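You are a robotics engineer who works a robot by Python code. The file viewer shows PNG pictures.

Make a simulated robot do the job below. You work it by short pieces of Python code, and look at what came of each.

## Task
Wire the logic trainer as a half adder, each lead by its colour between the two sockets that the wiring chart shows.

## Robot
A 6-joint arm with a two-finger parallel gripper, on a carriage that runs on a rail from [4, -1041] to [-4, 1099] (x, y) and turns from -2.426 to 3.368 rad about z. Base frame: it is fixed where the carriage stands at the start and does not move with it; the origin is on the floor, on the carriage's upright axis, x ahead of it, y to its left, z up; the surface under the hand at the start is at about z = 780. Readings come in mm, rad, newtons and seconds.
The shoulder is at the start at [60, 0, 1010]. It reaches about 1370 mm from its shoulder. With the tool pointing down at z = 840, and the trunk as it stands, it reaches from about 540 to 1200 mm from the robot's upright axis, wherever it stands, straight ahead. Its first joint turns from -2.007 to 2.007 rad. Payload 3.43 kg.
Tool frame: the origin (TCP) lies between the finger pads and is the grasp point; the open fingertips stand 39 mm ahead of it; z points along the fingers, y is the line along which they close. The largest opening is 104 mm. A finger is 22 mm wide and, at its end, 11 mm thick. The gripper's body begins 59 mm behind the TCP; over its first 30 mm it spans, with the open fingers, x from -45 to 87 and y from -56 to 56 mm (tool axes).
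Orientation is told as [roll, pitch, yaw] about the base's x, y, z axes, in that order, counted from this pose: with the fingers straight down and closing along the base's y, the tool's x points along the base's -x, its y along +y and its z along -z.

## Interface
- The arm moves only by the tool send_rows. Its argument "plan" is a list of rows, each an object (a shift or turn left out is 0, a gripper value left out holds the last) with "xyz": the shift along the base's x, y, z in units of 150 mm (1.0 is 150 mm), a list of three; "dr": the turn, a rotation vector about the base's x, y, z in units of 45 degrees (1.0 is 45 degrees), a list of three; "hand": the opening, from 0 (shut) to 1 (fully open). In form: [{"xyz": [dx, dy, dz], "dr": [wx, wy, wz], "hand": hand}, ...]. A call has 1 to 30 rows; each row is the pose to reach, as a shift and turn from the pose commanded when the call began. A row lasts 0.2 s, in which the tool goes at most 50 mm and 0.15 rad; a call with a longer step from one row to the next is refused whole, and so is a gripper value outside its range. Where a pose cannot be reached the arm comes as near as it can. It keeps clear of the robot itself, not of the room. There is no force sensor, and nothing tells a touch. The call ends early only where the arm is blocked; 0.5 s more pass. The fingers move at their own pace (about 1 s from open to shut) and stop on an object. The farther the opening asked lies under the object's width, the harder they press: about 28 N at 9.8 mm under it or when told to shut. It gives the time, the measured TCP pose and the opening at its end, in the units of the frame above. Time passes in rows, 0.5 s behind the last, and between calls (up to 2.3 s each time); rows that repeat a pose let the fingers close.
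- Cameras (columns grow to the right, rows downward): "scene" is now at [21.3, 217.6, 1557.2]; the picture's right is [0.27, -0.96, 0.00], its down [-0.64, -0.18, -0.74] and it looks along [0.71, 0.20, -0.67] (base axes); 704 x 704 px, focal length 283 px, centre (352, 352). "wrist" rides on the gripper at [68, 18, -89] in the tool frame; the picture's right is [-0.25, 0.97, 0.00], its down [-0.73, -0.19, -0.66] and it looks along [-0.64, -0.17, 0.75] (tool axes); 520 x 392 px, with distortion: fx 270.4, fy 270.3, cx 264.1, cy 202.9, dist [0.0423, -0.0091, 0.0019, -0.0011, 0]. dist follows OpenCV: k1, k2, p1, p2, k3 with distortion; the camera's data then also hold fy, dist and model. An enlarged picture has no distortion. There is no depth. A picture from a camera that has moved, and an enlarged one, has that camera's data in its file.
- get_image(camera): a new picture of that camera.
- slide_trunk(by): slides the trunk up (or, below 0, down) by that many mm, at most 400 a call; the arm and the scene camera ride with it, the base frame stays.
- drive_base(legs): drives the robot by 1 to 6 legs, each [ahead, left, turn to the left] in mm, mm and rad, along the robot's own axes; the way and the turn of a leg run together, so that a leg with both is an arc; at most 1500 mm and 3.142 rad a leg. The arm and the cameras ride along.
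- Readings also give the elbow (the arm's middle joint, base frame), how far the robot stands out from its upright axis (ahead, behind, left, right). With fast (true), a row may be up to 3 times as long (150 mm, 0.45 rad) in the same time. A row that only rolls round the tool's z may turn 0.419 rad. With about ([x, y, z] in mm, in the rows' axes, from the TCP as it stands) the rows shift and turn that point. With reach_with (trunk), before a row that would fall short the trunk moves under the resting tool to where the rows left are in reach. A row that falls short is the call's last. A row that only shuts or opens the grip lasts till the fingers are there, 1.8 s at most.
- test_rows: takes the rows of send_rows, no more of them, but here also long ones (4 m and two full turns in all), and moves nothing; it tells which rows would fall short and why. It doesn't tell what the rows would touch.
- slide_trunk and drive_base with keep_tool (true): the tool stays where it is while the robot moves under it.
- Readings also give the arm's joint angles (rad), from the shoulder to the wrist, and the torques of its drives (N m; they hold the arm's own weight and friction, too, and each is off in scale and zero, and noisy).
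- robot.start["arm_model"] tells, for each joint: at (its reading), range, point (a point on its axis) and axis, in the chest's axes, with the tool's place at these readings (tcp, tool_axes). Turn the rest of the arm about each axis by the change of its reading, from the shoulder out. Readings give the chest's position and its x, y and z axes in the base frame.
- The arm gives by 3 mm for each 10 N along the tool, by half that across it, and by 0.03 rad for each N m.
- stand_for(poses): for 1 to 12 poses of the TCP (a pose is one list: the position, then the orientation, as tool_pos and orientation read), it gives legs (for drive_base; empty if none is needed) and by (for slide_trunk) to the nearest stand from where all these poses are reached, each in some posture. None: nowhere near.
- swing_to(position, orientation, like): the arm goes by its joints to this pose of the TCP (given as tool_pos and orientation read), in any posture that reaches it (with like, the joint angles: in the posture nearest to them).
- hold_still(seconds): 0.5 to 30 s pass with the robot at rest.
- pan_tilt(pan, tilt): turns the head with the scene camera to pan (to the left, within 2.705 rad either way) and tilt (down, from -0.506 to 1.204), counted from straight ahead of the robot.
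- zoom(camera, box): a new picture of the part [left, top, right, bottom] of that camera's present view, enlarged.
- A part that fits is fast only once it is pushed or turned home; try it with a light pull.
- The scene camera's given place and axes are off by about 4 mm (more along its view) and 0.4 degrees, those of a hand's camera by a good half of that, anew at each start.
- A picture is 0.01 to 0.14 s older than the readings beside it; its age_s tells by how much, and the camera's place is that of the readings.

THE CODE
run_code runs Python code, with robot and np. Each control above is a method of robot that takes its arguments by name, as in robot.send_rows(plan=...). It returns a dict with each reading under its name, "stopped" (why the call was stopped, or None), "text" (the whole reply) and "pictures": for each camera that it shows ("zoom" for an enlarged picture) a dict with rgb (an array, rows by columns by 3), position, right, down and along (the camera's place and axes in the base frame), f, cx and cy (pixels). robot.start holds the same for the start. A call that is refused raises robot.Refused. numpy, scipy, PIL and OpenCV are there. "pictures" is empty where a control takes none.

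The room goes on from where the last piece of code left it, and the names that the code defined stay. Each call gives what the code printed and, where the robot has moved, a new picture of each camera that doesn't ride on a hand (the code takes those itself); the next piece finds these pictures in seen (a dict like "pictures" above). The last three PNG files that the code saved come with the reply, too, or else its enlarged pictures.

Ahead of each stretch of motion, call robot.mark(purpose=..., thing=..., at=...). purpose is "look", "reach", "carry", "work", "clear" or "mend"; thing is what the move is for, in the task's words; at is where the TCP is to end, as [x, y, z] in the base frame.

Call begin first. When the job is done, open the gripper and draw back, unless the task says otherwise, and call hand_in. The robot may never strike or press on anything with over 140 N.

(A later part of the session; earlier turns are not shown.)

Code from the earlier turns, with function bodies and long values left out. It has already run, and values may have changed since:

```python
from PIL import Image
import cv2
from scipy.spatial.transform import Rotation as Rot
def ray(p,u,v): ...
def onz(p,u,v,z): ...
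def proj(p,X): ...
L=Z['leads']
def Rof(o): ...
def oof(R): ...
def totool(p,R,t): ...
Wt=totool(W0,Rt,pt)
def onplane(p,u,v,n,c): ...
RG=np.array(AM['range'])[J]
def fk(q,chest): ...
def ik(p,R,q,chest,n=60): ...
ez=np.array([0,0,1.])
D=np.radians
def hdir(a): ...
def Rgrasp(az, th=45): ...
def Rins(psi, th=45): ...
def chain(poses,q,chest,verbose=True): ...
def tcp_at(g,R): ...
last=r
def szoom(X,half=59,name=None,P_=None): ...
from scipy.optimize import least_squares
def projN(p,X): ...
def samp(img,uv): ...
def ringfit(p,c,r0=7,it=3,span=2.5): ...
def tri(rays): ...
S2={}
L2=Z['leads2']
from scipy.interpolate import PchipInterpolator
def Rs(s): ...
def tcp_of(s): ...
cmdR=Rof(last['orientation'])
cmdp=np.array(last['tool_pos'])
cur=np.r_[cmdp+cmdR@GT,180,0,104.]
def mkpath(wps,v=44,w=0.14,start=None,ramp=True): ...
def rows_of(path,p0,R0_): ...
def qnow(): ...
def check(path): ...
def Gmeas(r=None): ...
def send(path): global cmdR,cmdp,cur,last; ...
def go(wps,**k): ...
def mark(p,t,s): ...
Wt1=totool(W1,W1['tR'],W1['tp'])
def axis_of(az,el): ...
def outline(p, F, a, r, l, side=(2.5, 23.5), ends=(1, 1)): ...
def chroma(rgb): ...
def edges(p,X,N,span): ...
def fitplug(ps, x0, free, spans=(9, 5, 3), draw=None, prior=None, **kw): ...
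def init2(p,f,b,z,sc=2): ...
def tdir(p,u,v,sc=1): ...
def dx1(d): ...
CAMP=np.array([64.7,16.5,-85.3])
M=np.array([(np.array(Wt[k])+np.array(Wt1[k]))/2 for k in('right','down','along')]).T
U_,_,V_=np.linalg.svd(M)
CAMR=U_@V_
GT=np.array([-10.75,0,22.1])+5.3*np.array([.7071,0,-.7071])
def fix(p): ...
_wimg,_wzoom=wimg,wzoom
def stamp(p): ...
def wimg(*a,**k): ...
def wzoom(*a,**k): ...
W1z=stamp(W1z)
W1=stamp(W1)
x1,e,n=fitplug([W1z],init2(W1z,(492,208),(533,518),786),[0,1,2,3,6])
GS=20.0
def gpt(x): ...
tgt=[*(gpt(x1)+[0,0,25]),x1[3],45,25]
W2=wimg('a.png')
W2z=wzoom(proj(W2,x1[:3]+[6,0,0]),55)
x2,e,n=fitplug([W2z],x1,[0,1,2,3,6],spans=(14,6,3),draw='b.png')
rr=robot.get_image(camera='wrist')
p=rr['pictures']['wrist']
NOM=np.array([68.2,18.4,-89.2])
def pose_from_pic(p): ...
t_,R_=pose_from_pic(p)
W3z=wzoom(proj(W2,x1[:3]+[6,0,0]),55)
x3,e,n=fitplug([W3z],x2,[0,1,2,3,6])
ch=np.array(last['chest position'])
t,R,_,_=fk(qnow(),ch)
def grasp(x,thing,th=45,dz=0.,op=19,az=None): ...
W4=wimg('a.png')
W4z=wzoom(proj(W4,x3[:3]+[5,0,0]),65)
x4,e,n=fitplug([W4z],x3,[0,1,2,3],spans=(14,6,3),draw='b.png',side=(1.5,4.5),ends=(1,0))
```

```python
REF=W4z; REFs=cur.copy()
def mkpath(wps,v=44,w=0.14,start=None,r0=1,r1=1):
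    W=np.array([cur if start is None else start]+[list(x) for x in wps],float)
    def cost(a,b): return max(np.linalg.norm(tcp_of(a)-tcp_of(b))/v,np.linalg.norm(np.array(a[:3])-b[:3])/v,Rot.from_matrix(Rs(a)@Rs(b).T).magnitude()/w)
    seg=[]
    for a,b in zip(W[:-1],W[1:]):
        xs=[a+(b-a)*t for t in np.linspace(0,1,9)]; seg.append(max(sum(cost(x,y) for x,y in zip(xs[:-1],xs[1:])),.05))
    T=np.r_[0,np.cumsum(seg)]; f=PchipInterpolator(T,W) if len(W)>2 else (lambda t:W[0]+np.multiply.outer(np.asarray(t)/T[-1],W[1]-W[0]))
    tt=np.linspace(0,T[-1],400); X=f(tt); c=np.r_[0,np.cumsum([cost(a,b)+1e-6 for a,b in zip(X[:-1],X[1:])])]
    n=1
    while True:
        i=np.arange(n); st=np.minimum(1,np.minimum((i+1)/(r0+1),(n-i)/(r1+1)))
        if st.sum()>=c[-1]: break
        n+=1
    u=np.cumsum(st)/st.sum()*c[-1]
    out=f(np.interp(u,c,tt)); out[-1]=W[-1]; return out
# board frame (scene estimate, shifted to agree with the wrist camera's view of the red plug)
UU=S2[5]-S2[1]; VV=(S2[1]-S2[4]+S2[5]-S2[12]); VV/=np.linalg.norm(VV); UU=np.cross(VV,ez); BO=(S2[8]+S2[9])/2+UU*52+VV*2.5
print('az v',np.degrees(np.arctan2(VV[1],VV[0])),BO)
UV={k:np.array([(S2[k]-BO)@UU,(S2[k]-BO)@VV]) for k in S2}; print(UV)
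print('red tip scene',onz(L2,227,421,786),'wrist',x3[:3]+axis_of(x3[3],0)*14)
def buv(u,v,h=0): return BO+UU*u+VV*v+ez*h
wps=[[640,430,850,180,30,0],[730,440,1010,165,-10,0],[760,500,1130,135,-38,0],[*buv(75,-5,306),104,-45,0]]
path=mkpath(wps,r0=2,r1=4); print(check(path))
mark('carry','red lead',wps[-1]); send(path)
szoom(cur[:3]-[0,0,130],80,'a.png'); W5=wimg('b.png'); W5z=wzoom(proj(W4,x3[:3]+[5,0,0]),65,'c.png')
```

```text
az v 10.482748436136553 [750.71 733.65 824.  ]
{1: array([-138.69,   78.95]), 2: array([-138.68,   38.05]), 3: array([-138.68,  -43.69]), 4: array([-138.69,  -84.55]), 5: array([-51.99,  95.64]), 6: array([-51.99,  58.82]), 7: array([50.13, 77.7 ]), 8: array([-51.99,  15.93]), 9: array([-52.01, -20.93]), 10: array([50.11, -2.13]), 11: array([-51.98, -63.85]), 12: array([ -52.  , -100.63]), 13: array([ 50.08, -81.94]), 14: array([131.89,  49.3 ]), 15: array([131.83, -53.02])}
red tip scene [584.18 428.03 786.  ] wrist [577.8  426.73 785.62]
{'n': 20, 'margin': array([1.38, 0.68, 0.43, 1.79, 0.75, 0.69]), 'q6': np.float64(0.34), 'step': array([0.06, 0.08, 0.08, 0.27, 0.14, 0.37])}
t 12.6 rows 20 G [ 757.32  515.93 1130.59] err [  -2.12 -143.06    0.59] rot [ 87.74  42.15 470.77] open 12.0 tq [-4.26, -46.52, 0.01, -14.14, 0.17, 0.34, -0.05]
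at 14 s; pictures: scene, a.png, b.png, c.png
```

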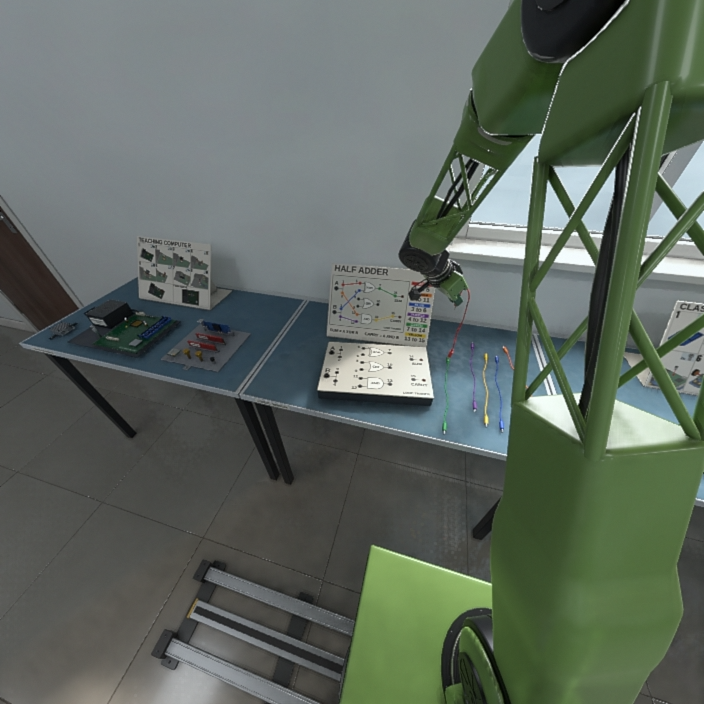

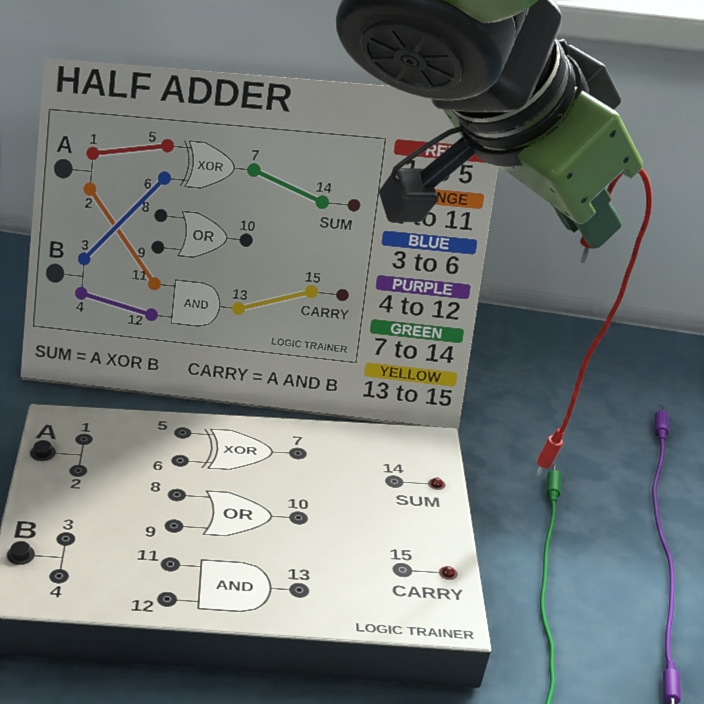

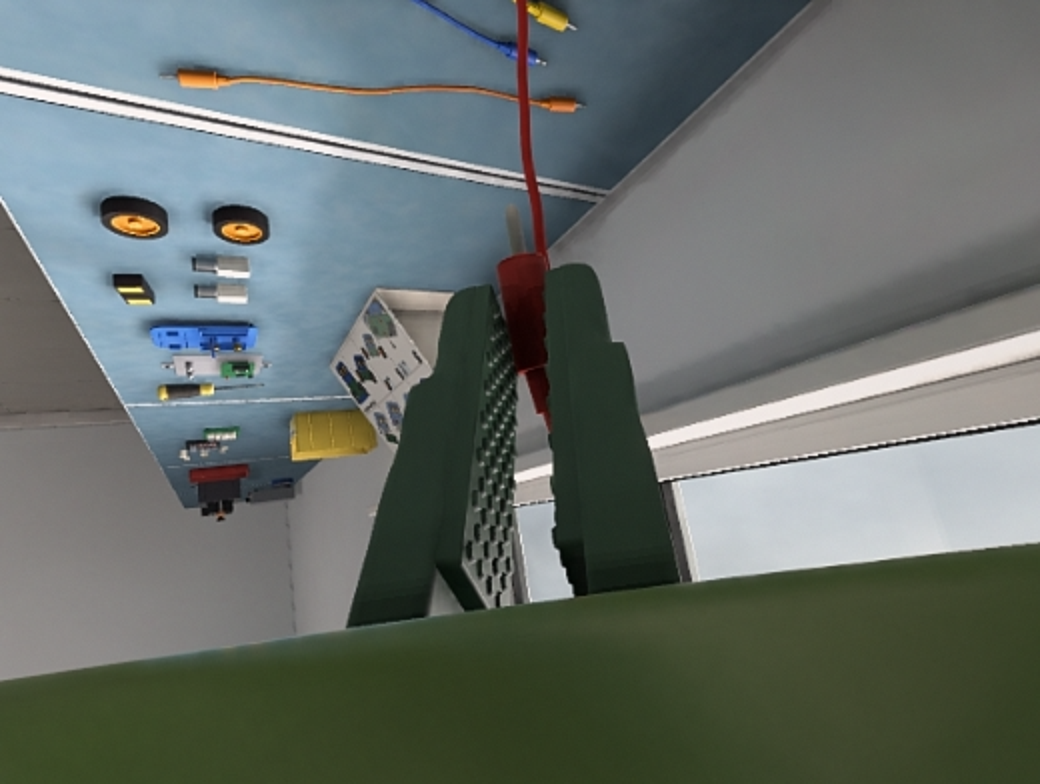

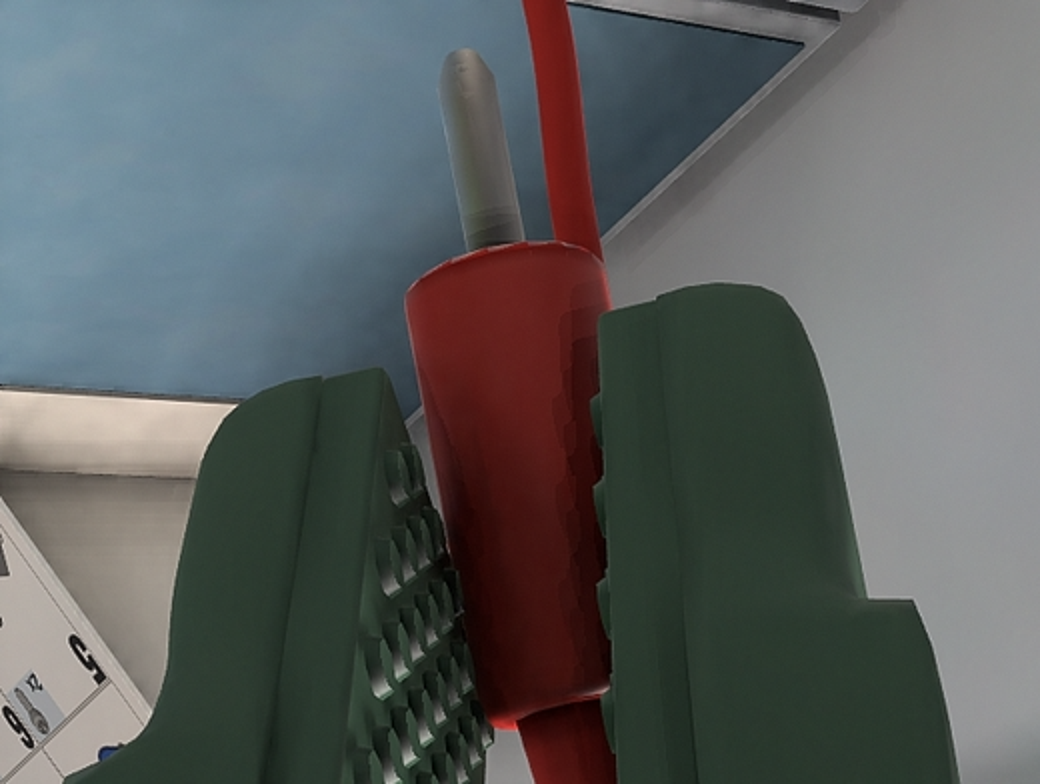

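```python
print(last['text']); print({k:v for k,v in last.items() if k not in('text','pictures')})
print(path[-8:])
q=qnow();ch=np.array(last['chest position'])
for s in path[-8:]: print(ik(tcp_of(s),Rs(s),q,ch)[0])
```

```text
t: 12.6
tool_pos: [746.1, 528.8, 1140.3]
orientation: [0.004, -0.689, -0.858]
opening: 12.0
joint angles: [-0.368, 0.398, 0.0, 2.046, -1.065, 0.752, 2.058]
joint torques: [-4.26, -46.52, 0.01, -14.14, 0.17, 0.34, -0.05]
elbow: [348.9, 512.8, 1625.2]
out of reach, approached as far as the arm can: row 15 (row 15: the arm would meet the robot's body; short by 23.0 mm and 0.105 rad)
joints allow a turn about the tool's z of: [0.873, -5.061]
trunk travel left (down, up): [-625.0, 365.0]
robot x, y, heading: [-3.3, 399.4, -0.003]
stands out: [778.0, 293.0, 928.0, 1673.0]
chest position: [-1.8, 400.1, 1009.6]
chest axes: [[1.0, -0.0008, -0.0001], [0.0008, 1.0, 0.0001], [0.0001, -0.0001, 1.0]]
head pan, tilt: [0.276, 0.733]
{'stopped': None, 't': 12.6, 'tool_pos': [746.1, 528.8, 1140.3], 'orientation': [0.004, -0.689, -0.858], 'opening': 12.0, 'joint angles': [-0.368, 0.398, 0.0, 2.046, -1.065, 0.752, 2.058], 'joint torques': [-4.26, -46.52, 0.01, -14.14, 0.17, 0.34, -0.05], 'elbow': [348.9, 512.8, 1625.2], 'out of reach, approached as far as the arm can': "row 15 (row 15: the arm would meet the robot's body; short by 23.0 mm and 0.105 rad)", "joints allow a turn about the tool's z of": [0.873, -5.061], 'trunk travel left (down, up)': [-625.0, 365.0], 'robot x, y, heading': [-3.3, 399.4, -0.003], 'stands out': [778.0, 293.0, 928.0, 1673.0], 'chest position': [-1.8, 400.1, 1009.6], 'chest axes': [[1.0, -0.0008, -0.0001], [0.0008, 1.0, 0.0001], [0.0001, -0.0001, 1.0]], 'head pan, tilt': [0.276, 0.733]}
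[[ 759.01  486.23 1125.18  140.25  -35.43    0.  ]
 [ 760.    505.59 1130.    133.15  -38.71    0.  ]
 [ 759.98  535.77 1130.    125.75  -41.24    0.  ]
 [ 759.9   575.03 1130.    118.21  -43.25    0.  ]
 [ 759.76  608.43 1130.    112.41  -44.31    0.  ]
 [ 759.62  633.65 1130.    108.19  -44.79    0.  ]
 [ 759.51  650.53 1130.    105.4   -44.96    0.  ]
 [ 759.44  658.99 1130.    104.    -45.      0.  ]]
[-0.29  0.37  2.09 -1.06  0.58  1.87]
[-0.35  0.39  2.05 -1.07  0.71  2.02]
[-0.41  0.43  2.   -1.03  0.85  2.12]
[-0.47  0.47  1.93 -0.96  0.99  2.2 ]
[-0.52  0.51  1.85 -0.89  1.1   2.25]
[-0.55  0.54  1.8  -0.84  1.18  2.28]
[-0.56  0.56  1.76 -0.8   1.23  2.3 ]
[-0.57  0.57  1.74 -0.78  1.26  2.31]
at 14 s; pictures: none, as the robot has not moved
```

```python
def state_of(R,G,hand,az_near):
    y=R[:,1]; az=np.degrees(np.arctan2(y[1],y[0]))+90; az=az_near+((az-az_near+180)%360-180)
    be=np.degrees(np.arctan2(R[:,2]@hdir(az),-R[2,2])); return np.r_[G,az,be,hand]
def resync(hand=None):
    global cur,cmdp,cmdR
    cmdR=Rof(last['orientation']); cmdp=np.array(last['tool_pos']); cur=state_of(cmdR,cmdp+cmdR@GT,cur[5] if hand is None else hand,cur[3])
resync(); print(cur, Rot.from_matrix(Rs(cur)@cmdR.T).magnitude())
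def test(path):
    r=robot.test_rows(plan=rows_of(path,cmdp,cmdR)); return r
r=test([cur]); print(r)
r=test(mkpath([wps[-1]])); print(r['text'])
for dz in (0,-20,-40,-60,-100):
    print(dz,test(mkpath([[*buv(75,-5,306+dz),104,-45,0]]))['text'])
s1=[*buv(-138.7,79,48),101,-45,0]
print(test(mkpath([s1]))['text'])
```

```text
[ 757.32  515.93 1130.59  130.99  -39.48    0.  ] 0.0030875262238759466
{'stopped': None, 'text': 'every row is in reach', 'every row is in reach': '', 'pictures': {}}
would fall short: row 1, 2, 3, 4, 5 (row 1: the arm would meet the robot's body; short by 17.0 mm and 0.052 rad; no clear posture reaches the last pose from here; with reach_with the robot looks for a place from which the rows are in reach)
0 would fall short: row 1, 2, 3, 4, 5 (row 1: the arm would meet the robot's body; short by 17.0 mm and 0.052 rad; no clear posture reaches the last pose from here; with reach_with the robot looks for a place from which the rows are in reach)
-20 would fall short: row 1, 2, 3, 4, 5 (row 1: the arm would meet the robot's body; short by 17.0 mm and 0.052 rad; no clear posture reaches the last pose from here; with reach_with the robot looks for a place from which the rows are in reach)
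-40 would fall short: row 1, 2, 3, 4, 5 (row 1: the arm would meet the robot's body; short by 18.0 mm and 0.052 rad; no clear posture reaches the last pose from here; with reach_with the robot looks for a place from which the rows are in reach)
-60 would fall short: row 1, 2, 3, 4, 5 (row 1: the arm would meet the robot's body; short by 18.0 mm and 0.052 rad; no clear posture reaches the last pose from here; with reach_with the robot looks for a place from which the rows are in reach)
-100 would fall short: row 1, 2, 3, 4, 5, 6 (row 1: the arm would meet the robot's body; short by 17.0 mm and 0.052 rad; no clear posture reaches the last pose from here; with reach_with the robot looks for a place from which the rows are in reach)
would fall short: row 1, 2, 3, 4, 5, 6, 7, 8, 9, 10, 11, 12 (row 1: the arm would meet the robot's body; short by 19.0 mm and 0.017 rad; no clear posture reaches the last pose from here; with reach_with the robot looks for a place from which the rows are in reach)
at 15 s; pictures: scene
```

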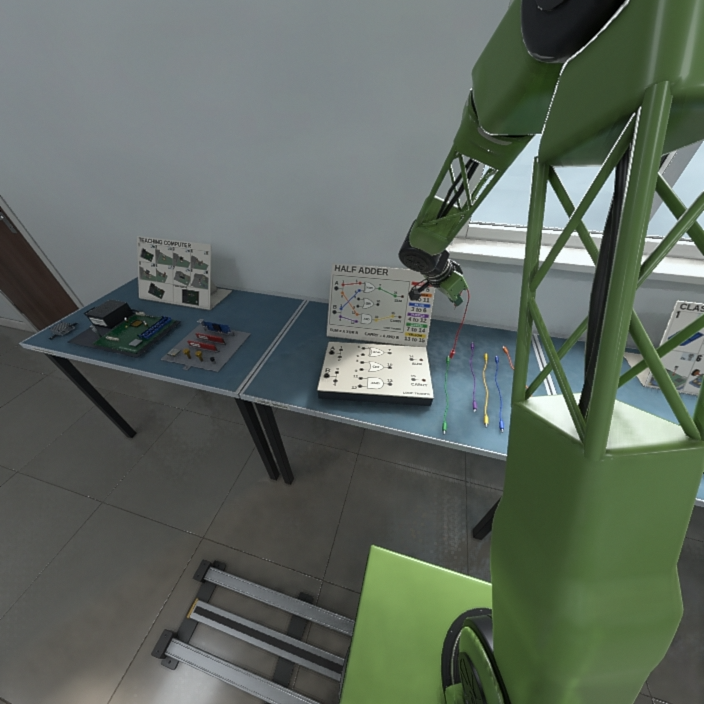

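```python
ch=np.array(last['chest position'])
def rowsT(poses): return [dict(xyz=((p-cmdp)/150).tolist(),dr=(Rot.from_matrix(R@cmdR.T).as_rotvec()/D(45)).tolist()) for p,R in poses]
import re
def firstbad(txt):
    if 'every row' in txt: return None
    return int(re.search(r'row (\d+)',txt).group(1))
for q2,q4 in ((0.4,2.0),(0.6,1.8),(0.8,1.7),(1.0,1.4),(1.0,1.9)):
    for sg,q1s in ((-1,np.arange(-.2,-1.0,-.04)),(1,np.arange(0,1.3,.08))):
        poses=[fk(np.array([q1,q2,q4,-.8,1.1,2.0]),ch)[:2] for q1 in q1s]
        try:
            txt=robot.test_rows(plan=rowsT(poses))['text']; i=firstbad(txt)
            print(q2,q4,sg,None if i is None else (round(q1s[i-1],2),txt[txt.find('('):][:60]))
        except robot.Refused as e: print(e)
```

```text
0.4 2.0 -1 (np.float64(-0.4), "(row 6: the arm would meet the robot's body; short by 18.0 m")
0.4 2.0 1 (np.float64(0.4), "(row 6: the arm would meet the robot's body; short by 20.0 m")
0.6 1.8 -1 (np.float64(-0.4), "(row 6: the arm would meet the robot's body; short by 22.0 m")
0.6 1.8 1 (np.float64(0.4), "(row 6: the arm would meet the robot's body; short by 23.0 m")
0.8 1.7 -1 (np.float64(-0.4), "(row 6: the arm would meet the robot's body; short by 22.0 m")
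0.8 1.7 1 (np.float64(0.4), "(row 6: the arm would meet the robot's body; short by 24.0 m")
1.0 1.4 -1 (np.float64(-0.4), "(row 6: the arm would meet the robot's body; short by 26.0 m")
1.0 1.4 1 (np.float64(0.4), "(row 6: the arm would meet the robot's body; short by 30.0 m")
1.0 1.9 -1 (np.float64(-0.4), "(row 6: the arm would meet the robot's body; short by 18.0 m")
1.0 1.9 1 (np.float64(0.4), "(row 6: the arm would meet the robot's body; short by 22.0 m")
at 15 s; pictures: scene
```

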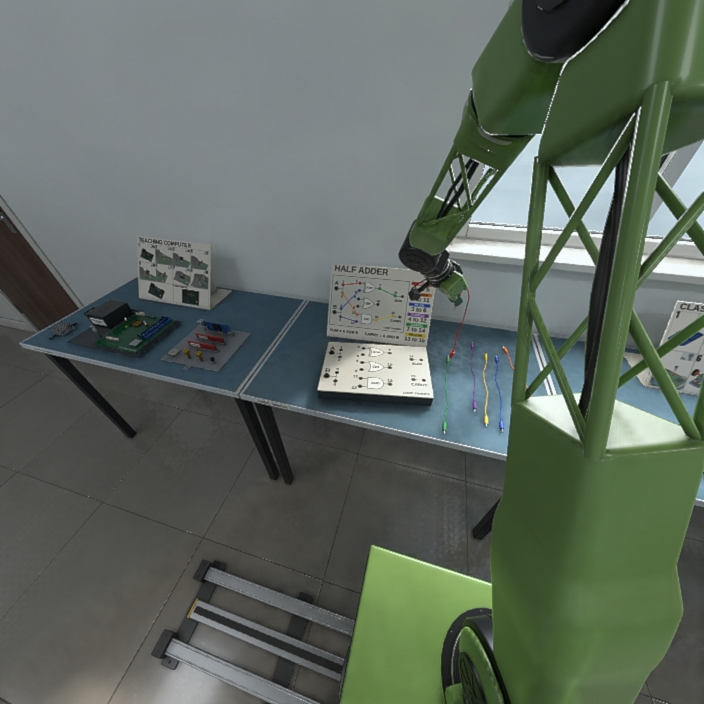

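```python
def fkb(q,base):   # base=(x,y,heading,z)
    Rb=Rot.from_euler('z',base[2]).as_matrix(); t,R,_,_=fk(q,np.zeros(3)); return Rb@t+[base[0],base[1],base[3]],Rb@R
def ikb(p,R,q,base):
    Rb=Rot.from_euler('z',base[2]).as_matrix(); return ik(Rb.T@(p-[base[0],base[1],base[3]]),Rb.T@R,q,np.zeros(3))
def basenow():
    c=last['chest position']; a=last['chest axes']; return np.array([c[0],c[1],np.arctan2(a[0][1],a[0][0]),c[2]])
def sim(wps,base,q,start):
    for w in wps:
        qs=[]
        for s in mkpath([w],start=start): q,e=ikb(tcp_of(s),Rs(s),q,base); qs.append(q)
        qs=np.array(qs); print(np.array(w[:5]).round(0),q,'q6min %.2f q1 %.2f..%.2f'%(np.abs(qs[:,4]).min(),qs[:,0].min(),qs[:,0].max()),'step',np.abs(np.diff(qs,axis=0)).max().round(2) if len(qs)>1 else 0); start=np.array(w,float)
    return q
for base in ([-2,400,.54,1010],[-2,620,.28,1010],[-2,820,0,1010]):
    print(base); base=np.array(base,float)
    q=ikb(tcp_of(cur),Rs(cur),qnow()+[.5,0,0,0,0,0],base)[0]
    W=[[*buv(75,-5,306),110,-45,0]]
    for a,b in ((1,5),(4,12)):
        W+=[[*buv(*UV[a],20),101,-45,0],[*buv(-80,0,170),190,0,0],[*buv(100,0,6),281,45,0],[*buv(30,0,100),281,0,0],[*buv(*UV[b],20),281,-45,0],[*buv(75,-5,306),180,0,0]]
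    sim(W,base,q,cur)
```

```text
[-2, 400, 0.54, 1010]
[ 759.  659. 1130.  110.  -45.] [ 0.    0.54  1.8  -0.86  1.16  2.27] q6min 0.78 q1 0.00..0.19 step 0.11
[803. 884. 844. 101. -45.] [-0.17  1.03  1.4  -0.7   1.26  2.51] q6min 1.16 q1 -0.17..-0.01 step 0.06
[736. 812. 994. 190.   0.] [ 0.03  0.62  1.8  -0.    0.72  0.34] q6min 0.50 q1 -0.17..0.03 step 0.28
[769. 635. 830. 281.  45.] [ 0.06  0.89  1.87 -0.98  0.95 -0.45] q6min 0.74 q1 0.04..0.09 step 0.15
[756. 704. 924. 281.   0.] [ 0.18  0.68  1.89 -0.    0.57 -1.4 ] q6min 0.57 q1 0.06..0.18 step 0.22
[835. 802. 844. 281. -45.] [ 0.29  0.93  1.71  1.16  0.88 -2.47] q6min 0.56 q1 0.19..0.29 step 0.25
[ 759.  659. 1130.  180.    0.] [ 0.23  0.46  1.77 -0.    0.91  0.31] q6min 0.33 q1 0.20..0.29 step 0.41
[642. 855. 844. 101. -45.] [-0.27  0.91  1.78 -0.71  1.09  2.73] q6min 0.53 q1 -0.27..0.21 step 0.33
[736. 812. 994. 190.   0.] [ 0.03  0.62  1.8  -0.    0.72  0.34] q6min 0.44 q1 -0.27..0.03 step 0.32
[769. 635. 830. 281.  45.] [ 0.06  0.89  1.87 -0.98  0.95 -0.45] q6min 0.74 q1 0.04..0.09 step 0.15
[756. 704. 924. 281.   0.] [ 0.18  0.68  1.89 -0.    0.57 -1.4 ] q6min 0.57 q1 0.06..0.18 step 0.22
[642. 766. 844. 281. -45.] [ 0.28  0.81  2.18  1.49  0.79 -2.93] q6min 0.50 q1 0.19..0.28 step 0.32
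[ 759.  659. 1130.  180.    0.] [ 0.23  0.46  1.77 -0.    0.91  0.31] q6min 0.24 q1 0.19..0.27 step 0.59
[-2, 620, 0.28, 1010]
[ 759.  659. 1130.  110.  -45.] [ 0.01  0.45  2.   -1.04  0.96  2.24] q6min 0.57 q1 0.01..0.25 step 0.11
[803. 884. 844. 101. -45.] [-0.24  0.92  1.75 -0.9   1.02  2.61] q6min 0.96 q1 -0.24..-0.01 step 0.06
[736. 812. 994. 190.   0.] [ 0.03  0.54  1.99 -0.    0.61  0.08] q6min 0.31 q1 -0.24..0.03 step 0.39
[769. 635. 830. 281.  45.] [ 0.06  0.84  2.06 -1.31  0.82 -0.33] q6min 0.64 q1 0.04..0.08 step 0.19
[756. 704. 924. 281.   0.] [ 0.19  0.63  2.01 -0.    0.5  -1.68] q6min 0.47 q1 0.06..0.19 step 0.3
[835. 802. 844. 281. -45.] [ 0.28  0.91  1.79  1.02  0.95 -2.6 ] q6min 0.51 q1 0.20..0.28 step 0.24
[ 759.  659. 1130.  180.    0.] [ 0.25  0.41  1.87 -0.    0.87  0.03] q6min 0.39 q1 0.23..0.29 step 0.35
[642. 855. 844. 101. -45.] [-0.33  0.82  2.12 -1.    0.88  2.9 ] q6min 0.37 q1 -0.33..0.23 step 0.48
[736. 812. 994. 190.   0.] [ 0.03  0.54  1.99 -0.    0.61  0.08] q6min 0.26 q1 -0.32..0.03 step 0.5
[769. 635. 830. 281.  45.] [ 0.06  0.84  2.06 -1.31  0.82 -0.33] q6min 0.64 q1 0.04..0.08 step 0.19
[756. 704. 924. 281.   0.] [ 0.19  0.63  2.01 -0.    0.5  -1.68] q6min 0.47 q1 0.06..0.19 step 0.3
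[642. 766. 844. 281. -45.] [ 0.34  0.8   2.24  1.23  0.81 -3.01] q6min 0.48 q1 0.21..0.34 step 0.29
[ 759.  659. 1130.  180.    0.] [ 0.25  0.41  1.87 -0.    0.87  0.03] q6min 0.32 q1 0.23..0.34 step 0.46
[-2, 820, 0, 1010]
[ 759.  659. 1130.  110.  -45.] [ 0.    0.42  2.06 -1.21  0.79  2.18] q6min 0.40 q1 0.00..0.27 step 0.11
[803. 884. 844. 101. -45.] [-0.31  0.86  1.94 -1.15  0.88  2.7 ] q6min 0.79 q1 -0.31..-0.02 step 0.08
[736. 812. 994. 190.   0.] [ 0.01  0.52  2.05 -0.    0.58 -0.19] q6min 0.20 q1 -0.31..0.01 step 0.61
[769. 635. 830. 281.  45.] [ 0.04  0.83  2.1  -1.59  0.76 -0.29] q6min 0.61 q1 0.02..0.04 step 0.22
[756. 704. 924. 281.   0.] [ 0.17  0.64  2.   -0.    0.5  -1.94] q6min 0.42 q1 0.05..0.17 step 0.37
[835. 802. 844. 281. -45.] [ 0.22  0.92  1.74  0.84  1.05 -2.64] q6min 0.53 q1 0.18..0.22 step 0.2
[ 759.  659. 1130.  180.    0.] [ 0.23  0.43  1.83 -0.    0.88 -0.23] q6min 0.49 q1 0.21..0.25 step 0.29
[642. 855. 844. 101. -45.] [-0.35  0.79  2.31 -1.38  0.79  3.09] q6min 0.24 q1 -0.35..0.22 step 0.69
[736. 812. 994. 190.   0.] [ 0.01  0.52  2.05 -0.    0.58 -0.19] q6min 0.14 q1 -0.34..0.01 step 0.82
[769. 635. 830. 281.  45.] [ 0.04  0.83  2.1  -1.59  0.76 -0.29] q6min 0.61 q1 0.02..0.04 step 0.22
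[756. 704. 924. 281.   0.] [ 0.17  0.64  2.   -0.    0.5  -1.94] q6min 0.42 q1 0.05..0.17 step 0.37
[642. 766. 844. 281. -45.] [ 0.34  0.81  2.16  0.91  0.88 -2.96] q6min 0.51 q1 0.19..0.34 step 0.23
[ 759.  659. 1130.  180.    0.] [ 0.23  0.43  1.83 -0.    0.88 -0.23] q6min 0.43 q1 0.23..0.35 step 0.34
at 15 s; pictures: none, as the robot has not moved
```

```python
Pa=szoom(cur[:3]-[0,0,160],70,'a.png')
robot.mark(purpose='carry',thing='red lead',at=[float(x) for x in cmdp])
last=robot.drive_base(legs=[[0,0,0.54]],keep_tool=True); print(last['text']); resync(); print(cur)
Pb=szoom(cur[:3]-[0,0,160],70,'b.png')
```

```text
t: 19.6
tool_pos: [747.8, 521.1, 1139.9]
orientation: [-0.002, -0.686, -0.866]
opening: 12.0
joint angles: [0.222, 0.394, 0.0, 2.049, -1.084, 0.723, 2.032]
joint torques: [-5.19, -47.24, -0.69, -13.98, -0.03, 0.64, 0.01]
elbow: [345.5, 526.1, 1627.1]
trunk travel left (down, up): [-625.0, 365.0]
robot x, y, heading: [-4.3, 401.7, 0.529]
stands out: [759.0, 954.0, 871.0, 1514.0]
chest position: [-2.0, 399.8, 1009.6]
chest axes: [[0.8636, 0.5041, 0.0], [-0.5041, 0.8636, -0.0001], [0.0, 0.0001, 1.0]]
head pan, tilt: [0.276, 0.733]
[ 758.81  508.09 1130.13  130.31  -39.3     0.  ]
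at 20 s; pictures: scene, a.png, b.png
```

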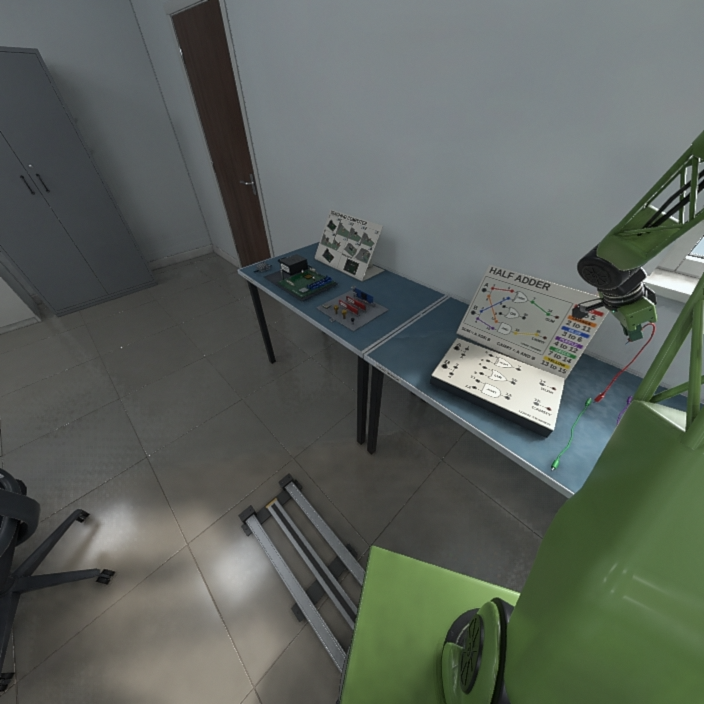

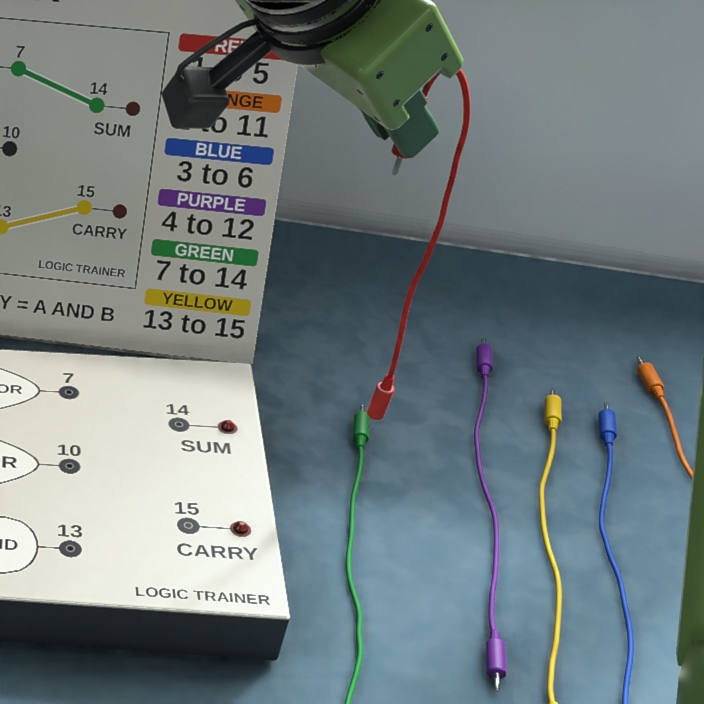

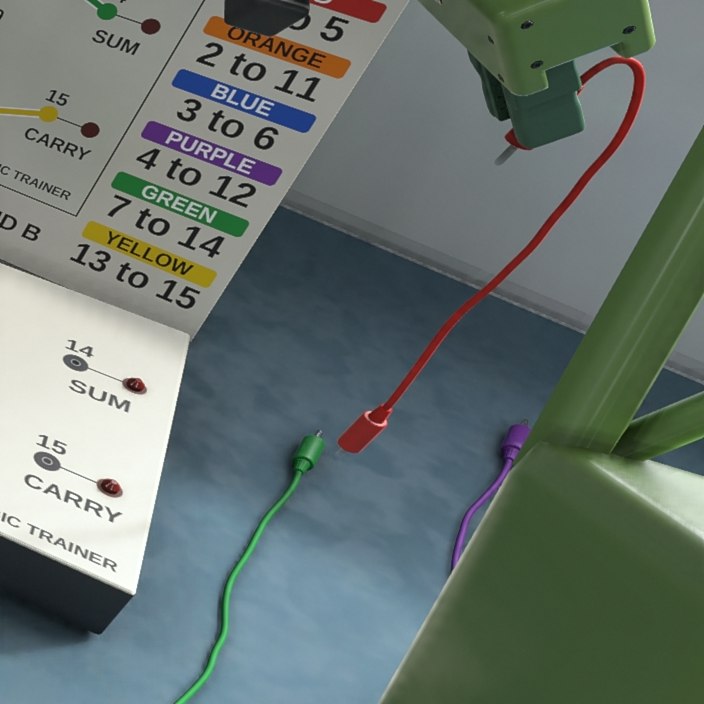

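```python
n=hdir(cur[3]+90); 
for q in [(499,164),(625,60),(640,80),(560,205),(450,322),(385,410),(336,457)]:
    X=onplane(Pb,*q,n,n@cur[:3]); print(X-cur[:3],(X-cur[:3])@hdir(cur[3]+180))
def check(path):
    q=qnow(); b=basenow(); qs=[]
    for s in path: q,e=ikb(tcp_of(s),Rs(s),q,b); qs.append(q); assert e<1e-3
    qs=np.array(qs); m=np.minimum(qs-RG[:,0],RG[:,1]-qs).min(0)
    return dict(n=len(path),margin=m.round(2),q1=(qs[:,0].min().round(2),qs[:,0].max().round(2)),q6=np.abs(qs[:,4]).min().round(2),step=np.abs(np.diff(np.vstack([qnow(),qs]),axis=0)).max(0).round(2))
def send(path,quiet=False):
    global cur,cmdp,cmdR,last
    path=np.array(path,float); c=check(path); assert c['margin'].min()>0.02 and max(np.abs(c['q1']))<.365,c
    k=int(np.ceil(len(path)/30))
    for part in np.array_split(path,k):
        rows=rows_of(part,cmdp,cmdR)
        t=robot.test_rows(plan=rows)['text']; assert 'every row is in reach' in t,t
        last=robot.send_rows(plan=rows)
        cur=part[-1].copy(); cmdp=tcp_of(cur); cmdR=Rs(cur)
        if last['stopped'] or 'out of reach' in last['text']: print('STOPPED',last['text']); raise RuntimeError('stopped')
    if not quiet: print('t',last['t'],'rows',len(path),'G',Gmeas(),'err',Gmeas()-cur[:3],'rot',Rot.from_matrix(Rof(last['orientation'])@cmdR.T).as_rotvec()*1000,'open',last['opening'],'tq',last['joint torques'])
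```

```text
[ -4.13   4.87 -22.97] -6.3875828562060475
[ 5.63 -6.63 40.65] 8.69892177638805
[ 14.21 -16.76  30.27] 21.973240647282463
[ 23.25 -27.4  -46.03] 35.935064038086935
[  22.35  -26.34 -130.62] 34.54368006701702
[  27.33  -32.22 -202.73] 42.24937588895604
[  25.46  -30.01 -246.03] 39.35859526847546
at 20 s; pictures: none, as the robot has not moved
```

```python
BO=BO+np.array([-4,0,0])
def hover(k,az,h=46,th=45): return [*buv(*UV[k],h),az,th-90,0]
wps=[[*buv(120,-5,300),115,-44,0],[*buv(68,-3,262),108,-45,0],[*buv(-50,42,140),101,-45,0],hover(1,100.5)]
path=mkpath(wps,v=36,r0=4,r1=3); print(check(path))
mark('carry','red lead',wps[-1]); send(path)
W=wimg('b.png'); HB=[195,83,325,181]
Wz=wzoom(proj(W,cur[:3]-[0,0,28]),65,'c.png'); szoom(buv(-20,0,20),70,'a.png');
```

```text
{'n': 18, 'margin': array([1.75, 0.72, 0.53, 1.79, 0.73, 0.51]), 'q1': (np.float64(-0.18), np.float64(0.21)), 'q6': np.float64(0.74), 'step': array([0.05, 0.05, 0.06, 0.05, 0.09, 0.06])}
t 23.7 rows 18 G [796.36 885.09 869.57] err [-2.75  0.7  -0.43] rot [ 0.52 -0.62  5.24] open 12.0 tq [-4.61, -77.78, -0.6, -13.81, 0.07, 0.71, 0.14]
at 25 s; pictures: scene, b.png, c.png, a.png
```

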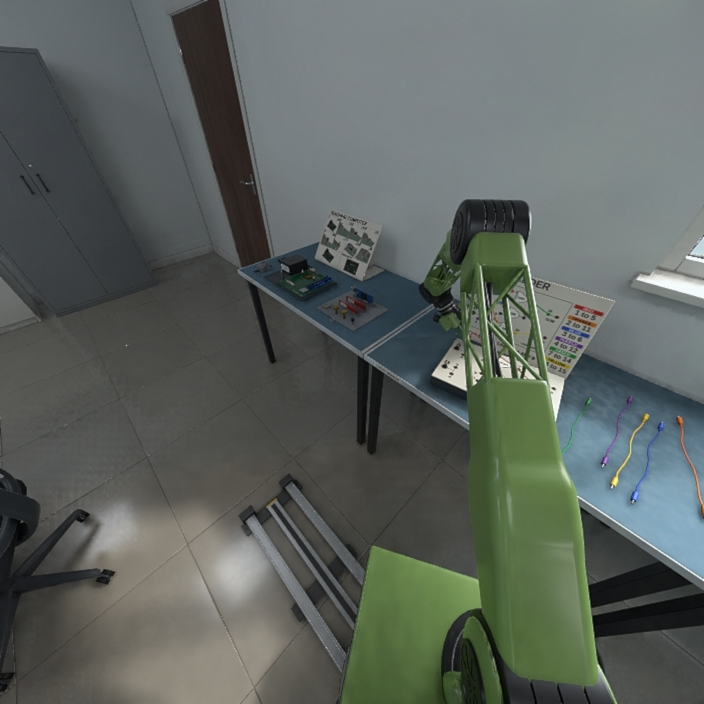

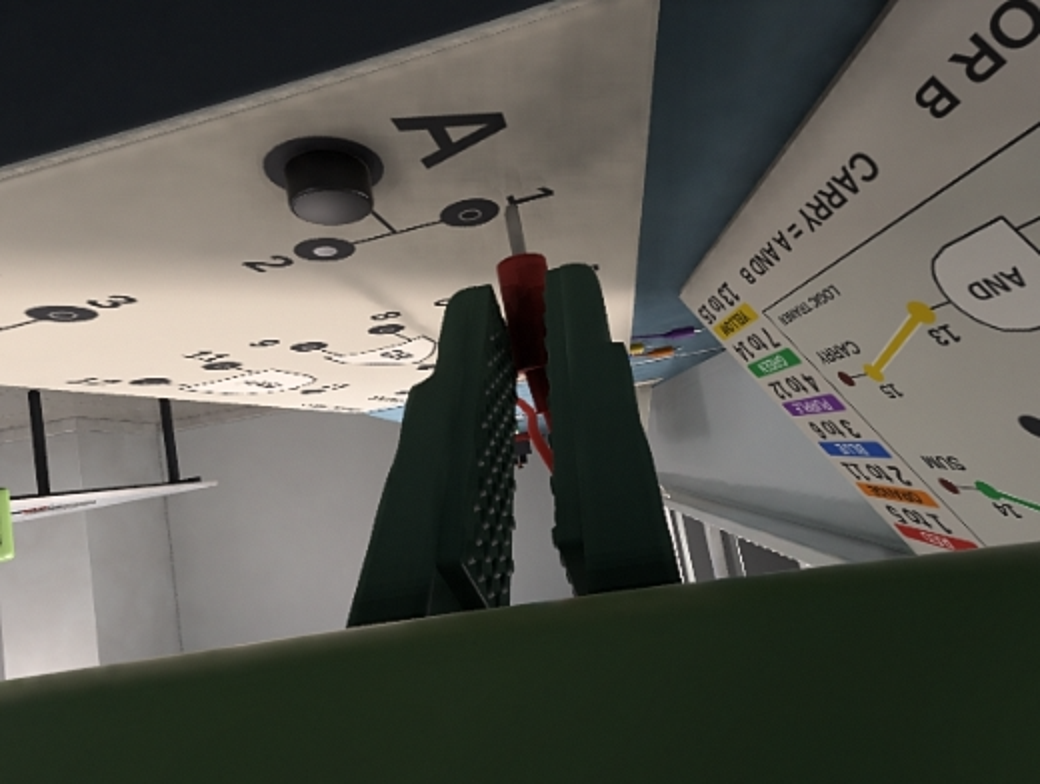

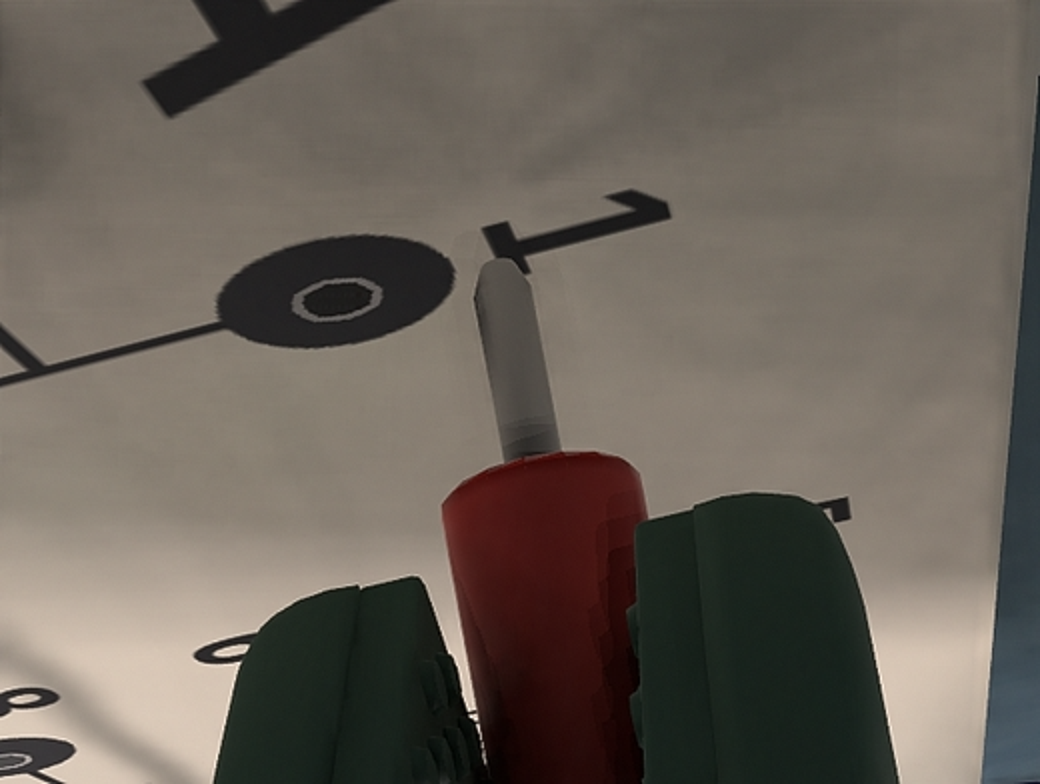

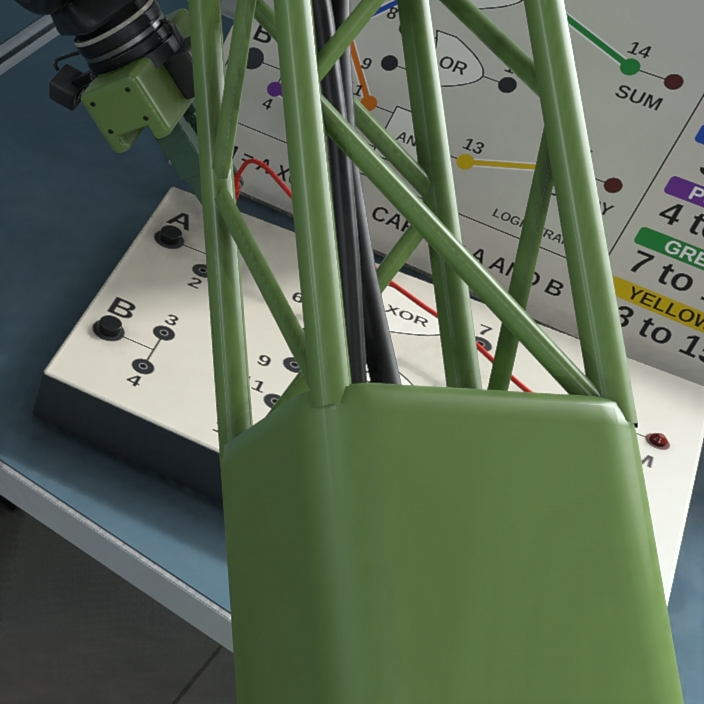

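```python
KS=1.0215
NUV={1:(-135,78),2:(-135,38),3:(-135,-42),4:(-135,-82),5:(-50,94),6:(-50,58),7:(50,76),8:(-50,16),9:(-50,-20),10:(50,-2),11:(-50,-62),12:(-50,-98),13:(50,-80),14:(130,48),15:(130,-52)}
NUV={k:np.array(v,float) for k,v in NUV.items()}
d=np.array([UV[k]/KS-NUV[k] for k in NUV]); print((d-d.mean(0)).T)
g=onz(W1,657/2,214/2,786.7); o=onz(W1,105/2,553/2,786.7); print('span wrist',np.linalg.norm(g-o),'scene',np.linalg.norm(onz(L,62,563,787)-onz(L,629,503,787)))
RR=7.4
def bR(b): return Rot.from_euler('xy',b[4:6]).as_matrix()@Rot.from_euler('z',b[3]).as_matrix()
def bpt(b,uv): uv=np.atleast_2d(uv); return b[:3]+np.c_[uv[:,:2],uv[:,2] if uv.shape[1]>2 else np.zeros(len(uv))]@bR(b).T
def ringedges(p,b,k,span,r=None):
    r=r or RR
    t=np.linspace(0,2*np.pi,48,endpoint=False); n=np.c_[np.cos(t),np.sin(t)]; uv=NUV[k]+r*n
    U=projN(p,bpt(b,uv)); Tn=np.roll(U,-1,0)-np.roll(U,1,0); V=np.c_[Tn[:,1],-Tn[:,0]]; V/=np.linalg.norm(V,axis=1)[:,None]
    V*=np.sign(((U-U.mean(0))*V).sum(1))[:,None]
    f=p['rgb'].astype(float); g=(f/255).mean(2); H,W_=g.shape; ss=np.arange(-span,span+.01,.25); E=U.copy(); ok=np.zeros(len(t),bool)
    for j,(u,v) in enumerate(zip(U,V)):
        q=u+np.outer(ss,v)
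        if q.min()<0 or q[:,0].max()>W_-1 or q[:,1].max()>H-1: continue
        c=samp(g,q); gr=c[6:]-c[:-6]; i=np.argmax(gr); lo,hi=max(i-5,0),min(i+6,len(gr)); w=np.maximum(gr[lo:hi]-.5*gr[i],0)
        if gr[i]<.03: continue
        s=(ss[3:-3][lo:hi]*w).sum()/w.sum(); E[j]=u+s*v
        col=np.array([samp(f[...,m],np.array([u+(s+2.5)*v,u+(s-2.5)*v])) for m in range(3)])
        ok[j]=(np.ptp(col[:,0])<.3*col[:,0].max()) and np.ptp(col[:,1])<.45*col[:,1].max()+6 and col[:,0].mean()>1.5*col[:,1].mean()
    return n,E,V,ok
def fitboard(views,b0,spans=(8,4,3),freeR=False,tilt=0.004,draw=None):
    b=np.r_[b0[:6],RR]
    for sp in spans:
        obs=[(p,k,*ringedges(p,b,k,sp,b[6])) for p,k in views]
        def res(z):
            r=[((projN(p,bpt(z,NUV[k]+z[6]*n))-E)*V).sum(1)[ok] for p,k,n,E,V,ok in obs]
            return np.concatenate(r+[z[4:6]/tilt*.3,[(z[6]-RR)*(.01 if freeR else 1000)]])
        s=least_squares(res,b,loss='cauchy',f_scale=.6,x_scale=[1,1,1,.01,.01,.01,.1]); b=s.x
    info={k:(int(ok.sum()),round(float(np.median(np.abs(((projN(p,bpt(b,NUV[k]+b[6]*n))-E)*V).sum(1)[ok]))),2) if ok.any() else None) for p,k,n,E,V,ok in obs}
    if draw:
        ims=[]
        for p,k,n,E,V,ok in obs:
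            im=p['rgb'].copy()
            for u,o_ in zip(projN(p,bpt(b,NUV[k]+b[6]*n)),ok): cv2.circle(im,(int(round(u[0])),int(round(u[1]))),1,(0,255,0) if o_ else (255,0,0),-1)
            ims.append(im)
        while len(ims)%2: ims.append(ims[0]*0)
        Image.fromarray(np.vstack([np.hstack(ims[i:i+2]) for i in range(0,len(ims),2)])).save(draw)
    return b,info
pts={1:(470,212),2:(324,249),3:(62,314),8:(386,330),9:(308,346)}
b0=np.r_[BO,np.arctan2(UU[1],UU[0]),0,0]
s=least_squares(lambda z:np.concatenate([projN(W,bpt(np.r_[z,0,0],NUV[k]))[0]-(np.array(v)/2-.25) for k,v in pts.items()]),b0[:4]); b0[:4]=s.x; print(b0,s.fun)
views=[(wzoom(projN(W,bpt(b0,NUV[k]))[0],44),k) for k in pts]
bb,info=fitboard(views,b0,freeR=True,draw='a.png'); np.set_printoptions(precision=3); print(bb,info, bpt(bb,NUV[1]))
b2,info=fitboard(views[:2],b0,freeR=True); print(b2,info,bpt(b2,NUV[1]))
```

```text
[[ 0.11  0.11  0.11  0.11 -0.02 -0.02 -0.05 -0.02 -0.04 -0.07 -0.02 -0.03 -0.1  -0.01 -0.07]
 [-0.34 -0.38 -0.39 -0.4  -0.   -0.05  0.44 -0.03 -0.12  0.29 -0.14 -0.14  0.16  0.64  0.47]]
span wrist 333.5980708320995 scene 334.57576319461134
[736.28 729.67 830.18  -1.39   0.     0.  ] [-0.27  0.05  0.36 -0.02 -0.18 -0.04 -0.03 -0.38  0.18  0.39]
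[736.899 729.625 830.184  -1.389   0.001  -0.004   7.608] {1: (47, 0.32), 2: (48, 0.21), 3: (48, 0.17), 8: (48, 0.09), 9: (47, 0.1)} [[789.26  876.482 830.545]]
[736.919 729.593 830.297  -1.389   0.     -0.004   7.617] {1: (47, 0.31), 2: (48, 0.19)} [[789.259 876.459 830.529]]
at 28 s; pictures: a.png
```

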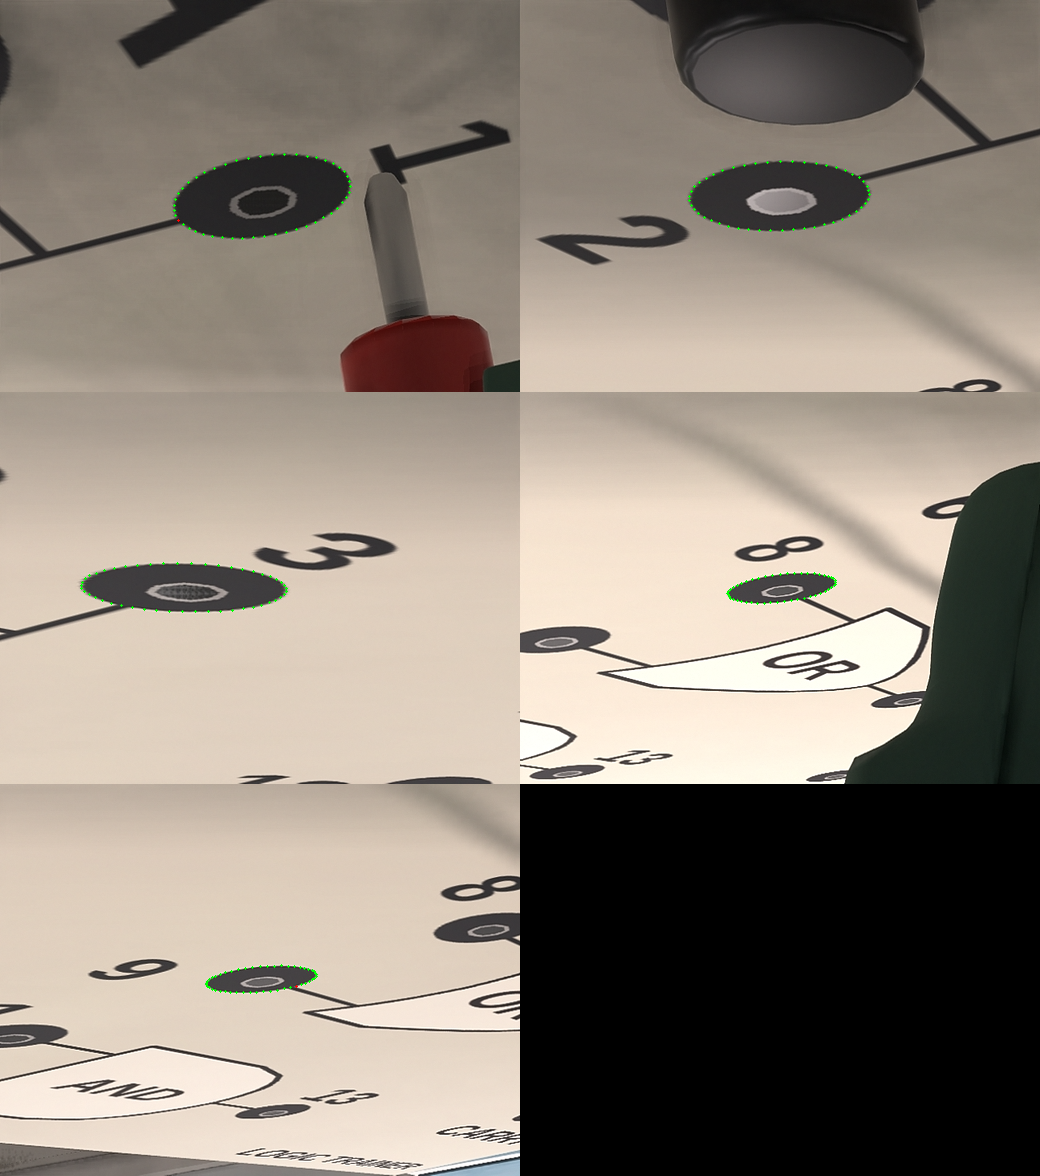

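```python
RR=7.6; BB=bb.copy()
def tcam(p):
    q=dict(p); q['position']=CAMP.copy(); q['right'],q['down'],q['along']=CAMR.T; return q
def held_axis(x):  # x: F(3), angle in x-z plane (deg, = th), yaw out of plane (deg)
    return np.array([np.cos(D(x[3]))*np.cos(D(x[4])),np.sin(D(x[4])),np.sin(D(x[3]))*np.cos(D(x[4]))])
def held_model(x,pin=True):
    F=x[:3];a=held_axis(x); v=CAMP-F; v-=(v@a)*a; d=np.linalg.norm(v); v/=d; w=np.cross(a,v); w*=np.sign(w[1])
    X=[];N=[];T=[]
    def side(r,sg,ss,tag):
        ph=np.arccos(r/d); n=np.cos(ph)*v+sg*np.sin(ph)*w
        for s in ss: X.append(F-a*s+r*n);N.append(n);T.append(tag)
    side(6,-1,np.linspace(1.5,12,12),0); side(6,1,np.linspace(1.3,2.6,6),1)
    for t in [-55,-47,-39,-31,31,39,47,55]:
        X.append(F+5.7*(np.cos(D(t))*v+np.sin(D(t))*w));N.append(a);T.append(2)
    if pin:
        side(x[5],-1,np.linspace(-11,-3.5,8),3); side(x[5],1,np.linspace(-11,-3.5,8),4)
        X.append(F+a*x[6]);N.append(a);T.append(5)
    return np.array(X),np.array(N),np.array(T)
def edges2(p,X,N,T,span):
    f=p['rgb'].astype(float); fc=f/(f.sum(2,keepdims=True)+20)*400
    E1,V,ok1=edges(dict(p,rgb=np.dstack([fc]),),X,N,span); E2,V,ok2=edges(p,X,N,span)
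    m=(T<=2)[:,None]; return np.where(m,E1,E2),V,np.where(m[:,0],ok1,ok2)
def fitheld(p,x0,spans=(10,5,3),draw=None,pin=True,pri=None):
    p=tcam(p); x=np.array(x0,float); pri=np.array(pri if pri is not None else x0,float)
    for sp in spans:
        X,N,T=held_model(x,pin); E,V,ok=edges2(p,X,N,T,sp)
        def res(z):
            r=((projN(p,held_model(z,pin)[0])-E)*V).sum(1)[ok]
            return np.r_[r,(z[:3]-pri[:3])/[3,YS,3]*.5,(z[3]-pri[3])/2*.5,(z[4]-pri[4])/.3*.5,(z[5]-pri[5])/.05*.5,(z[6]-pri[6])/.3*.5]
        s=least_squares(res,x,loss='soft_l1',f_scale=.5); x=s.x
    r=((projN(p,held_model(x,pin)[0])-E)*V).sum(1)
    if draw:
        im=cv2.resize(p['rgb'],None,fx=2,fy=2,interpolation=cv2.INTER_CUBIC)
        for u,o_ in zip(projN(p,held_model(x,pin)[0]),ok): cv2.circle(im,(int(round(u[0]*2+.5)),int(round(u[1]*2+.5))),2,(0,255,255) if o_ else (255,0,255),-1)
        Image.fromarray(im).save(draw)
    return x,{int(t):round(float(np.median(r[(T==t)&ok])),2) for t in set(T) if ((T==t)&ok).any()}
YS=1.0
a45=np.array([.7071,0,.7071]); xn=np.r_[GT+a45*20,45,0,2.0,14.1]
HC=projN(tcam(W),xn[:3])[0]; print(HC)
Hz=wzoom(HC+[0,-2],44)
for p in (REF,W5z,Wz,Hz):
    x,r=fitheld(p,xn,spans=(12,8,4,3),draw='a.png'); dlt=x[:3]-xn[:3]
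    print(x,'axial %.2f up %.2f'%(dlt@a45,dlt@[.7071,0,-.7071]),r)
```

```text
[260.949 134.68 ]
[ 7.571 -0.027 34.707 46.143  0.976  0.612 14.093] axial 1.87 up -1.26 {0: -0.14, 1: 0.16, 2: 0.07, 3: 0.27, 4: -0.15, 5: 0.0}
[ 8.075 -0.033 34.1   45.646 -0.354  1.773 13.307] axial 1.80 up -0.47 {0: 0.05, 1: -0.1, 2: 0.07, 3: -0.16, 4: 0.07, 5: 0.1}
[ 6.03  -0.736 38.374 47.067  0.228  1.804 14.1  ] axial 3.37 up -4.94 {0: -0.13, 1: 0.17, 2: -0.02, 3: 0.29, 4: -0.15}
[-0.092 -0.466 28.674 46.478  0.205  2.    14.108] axial -7.82 up -2.41 {0: -0.19, 2: 0.01, 5: -0.0}
at 29 s; pictures: a.png
```

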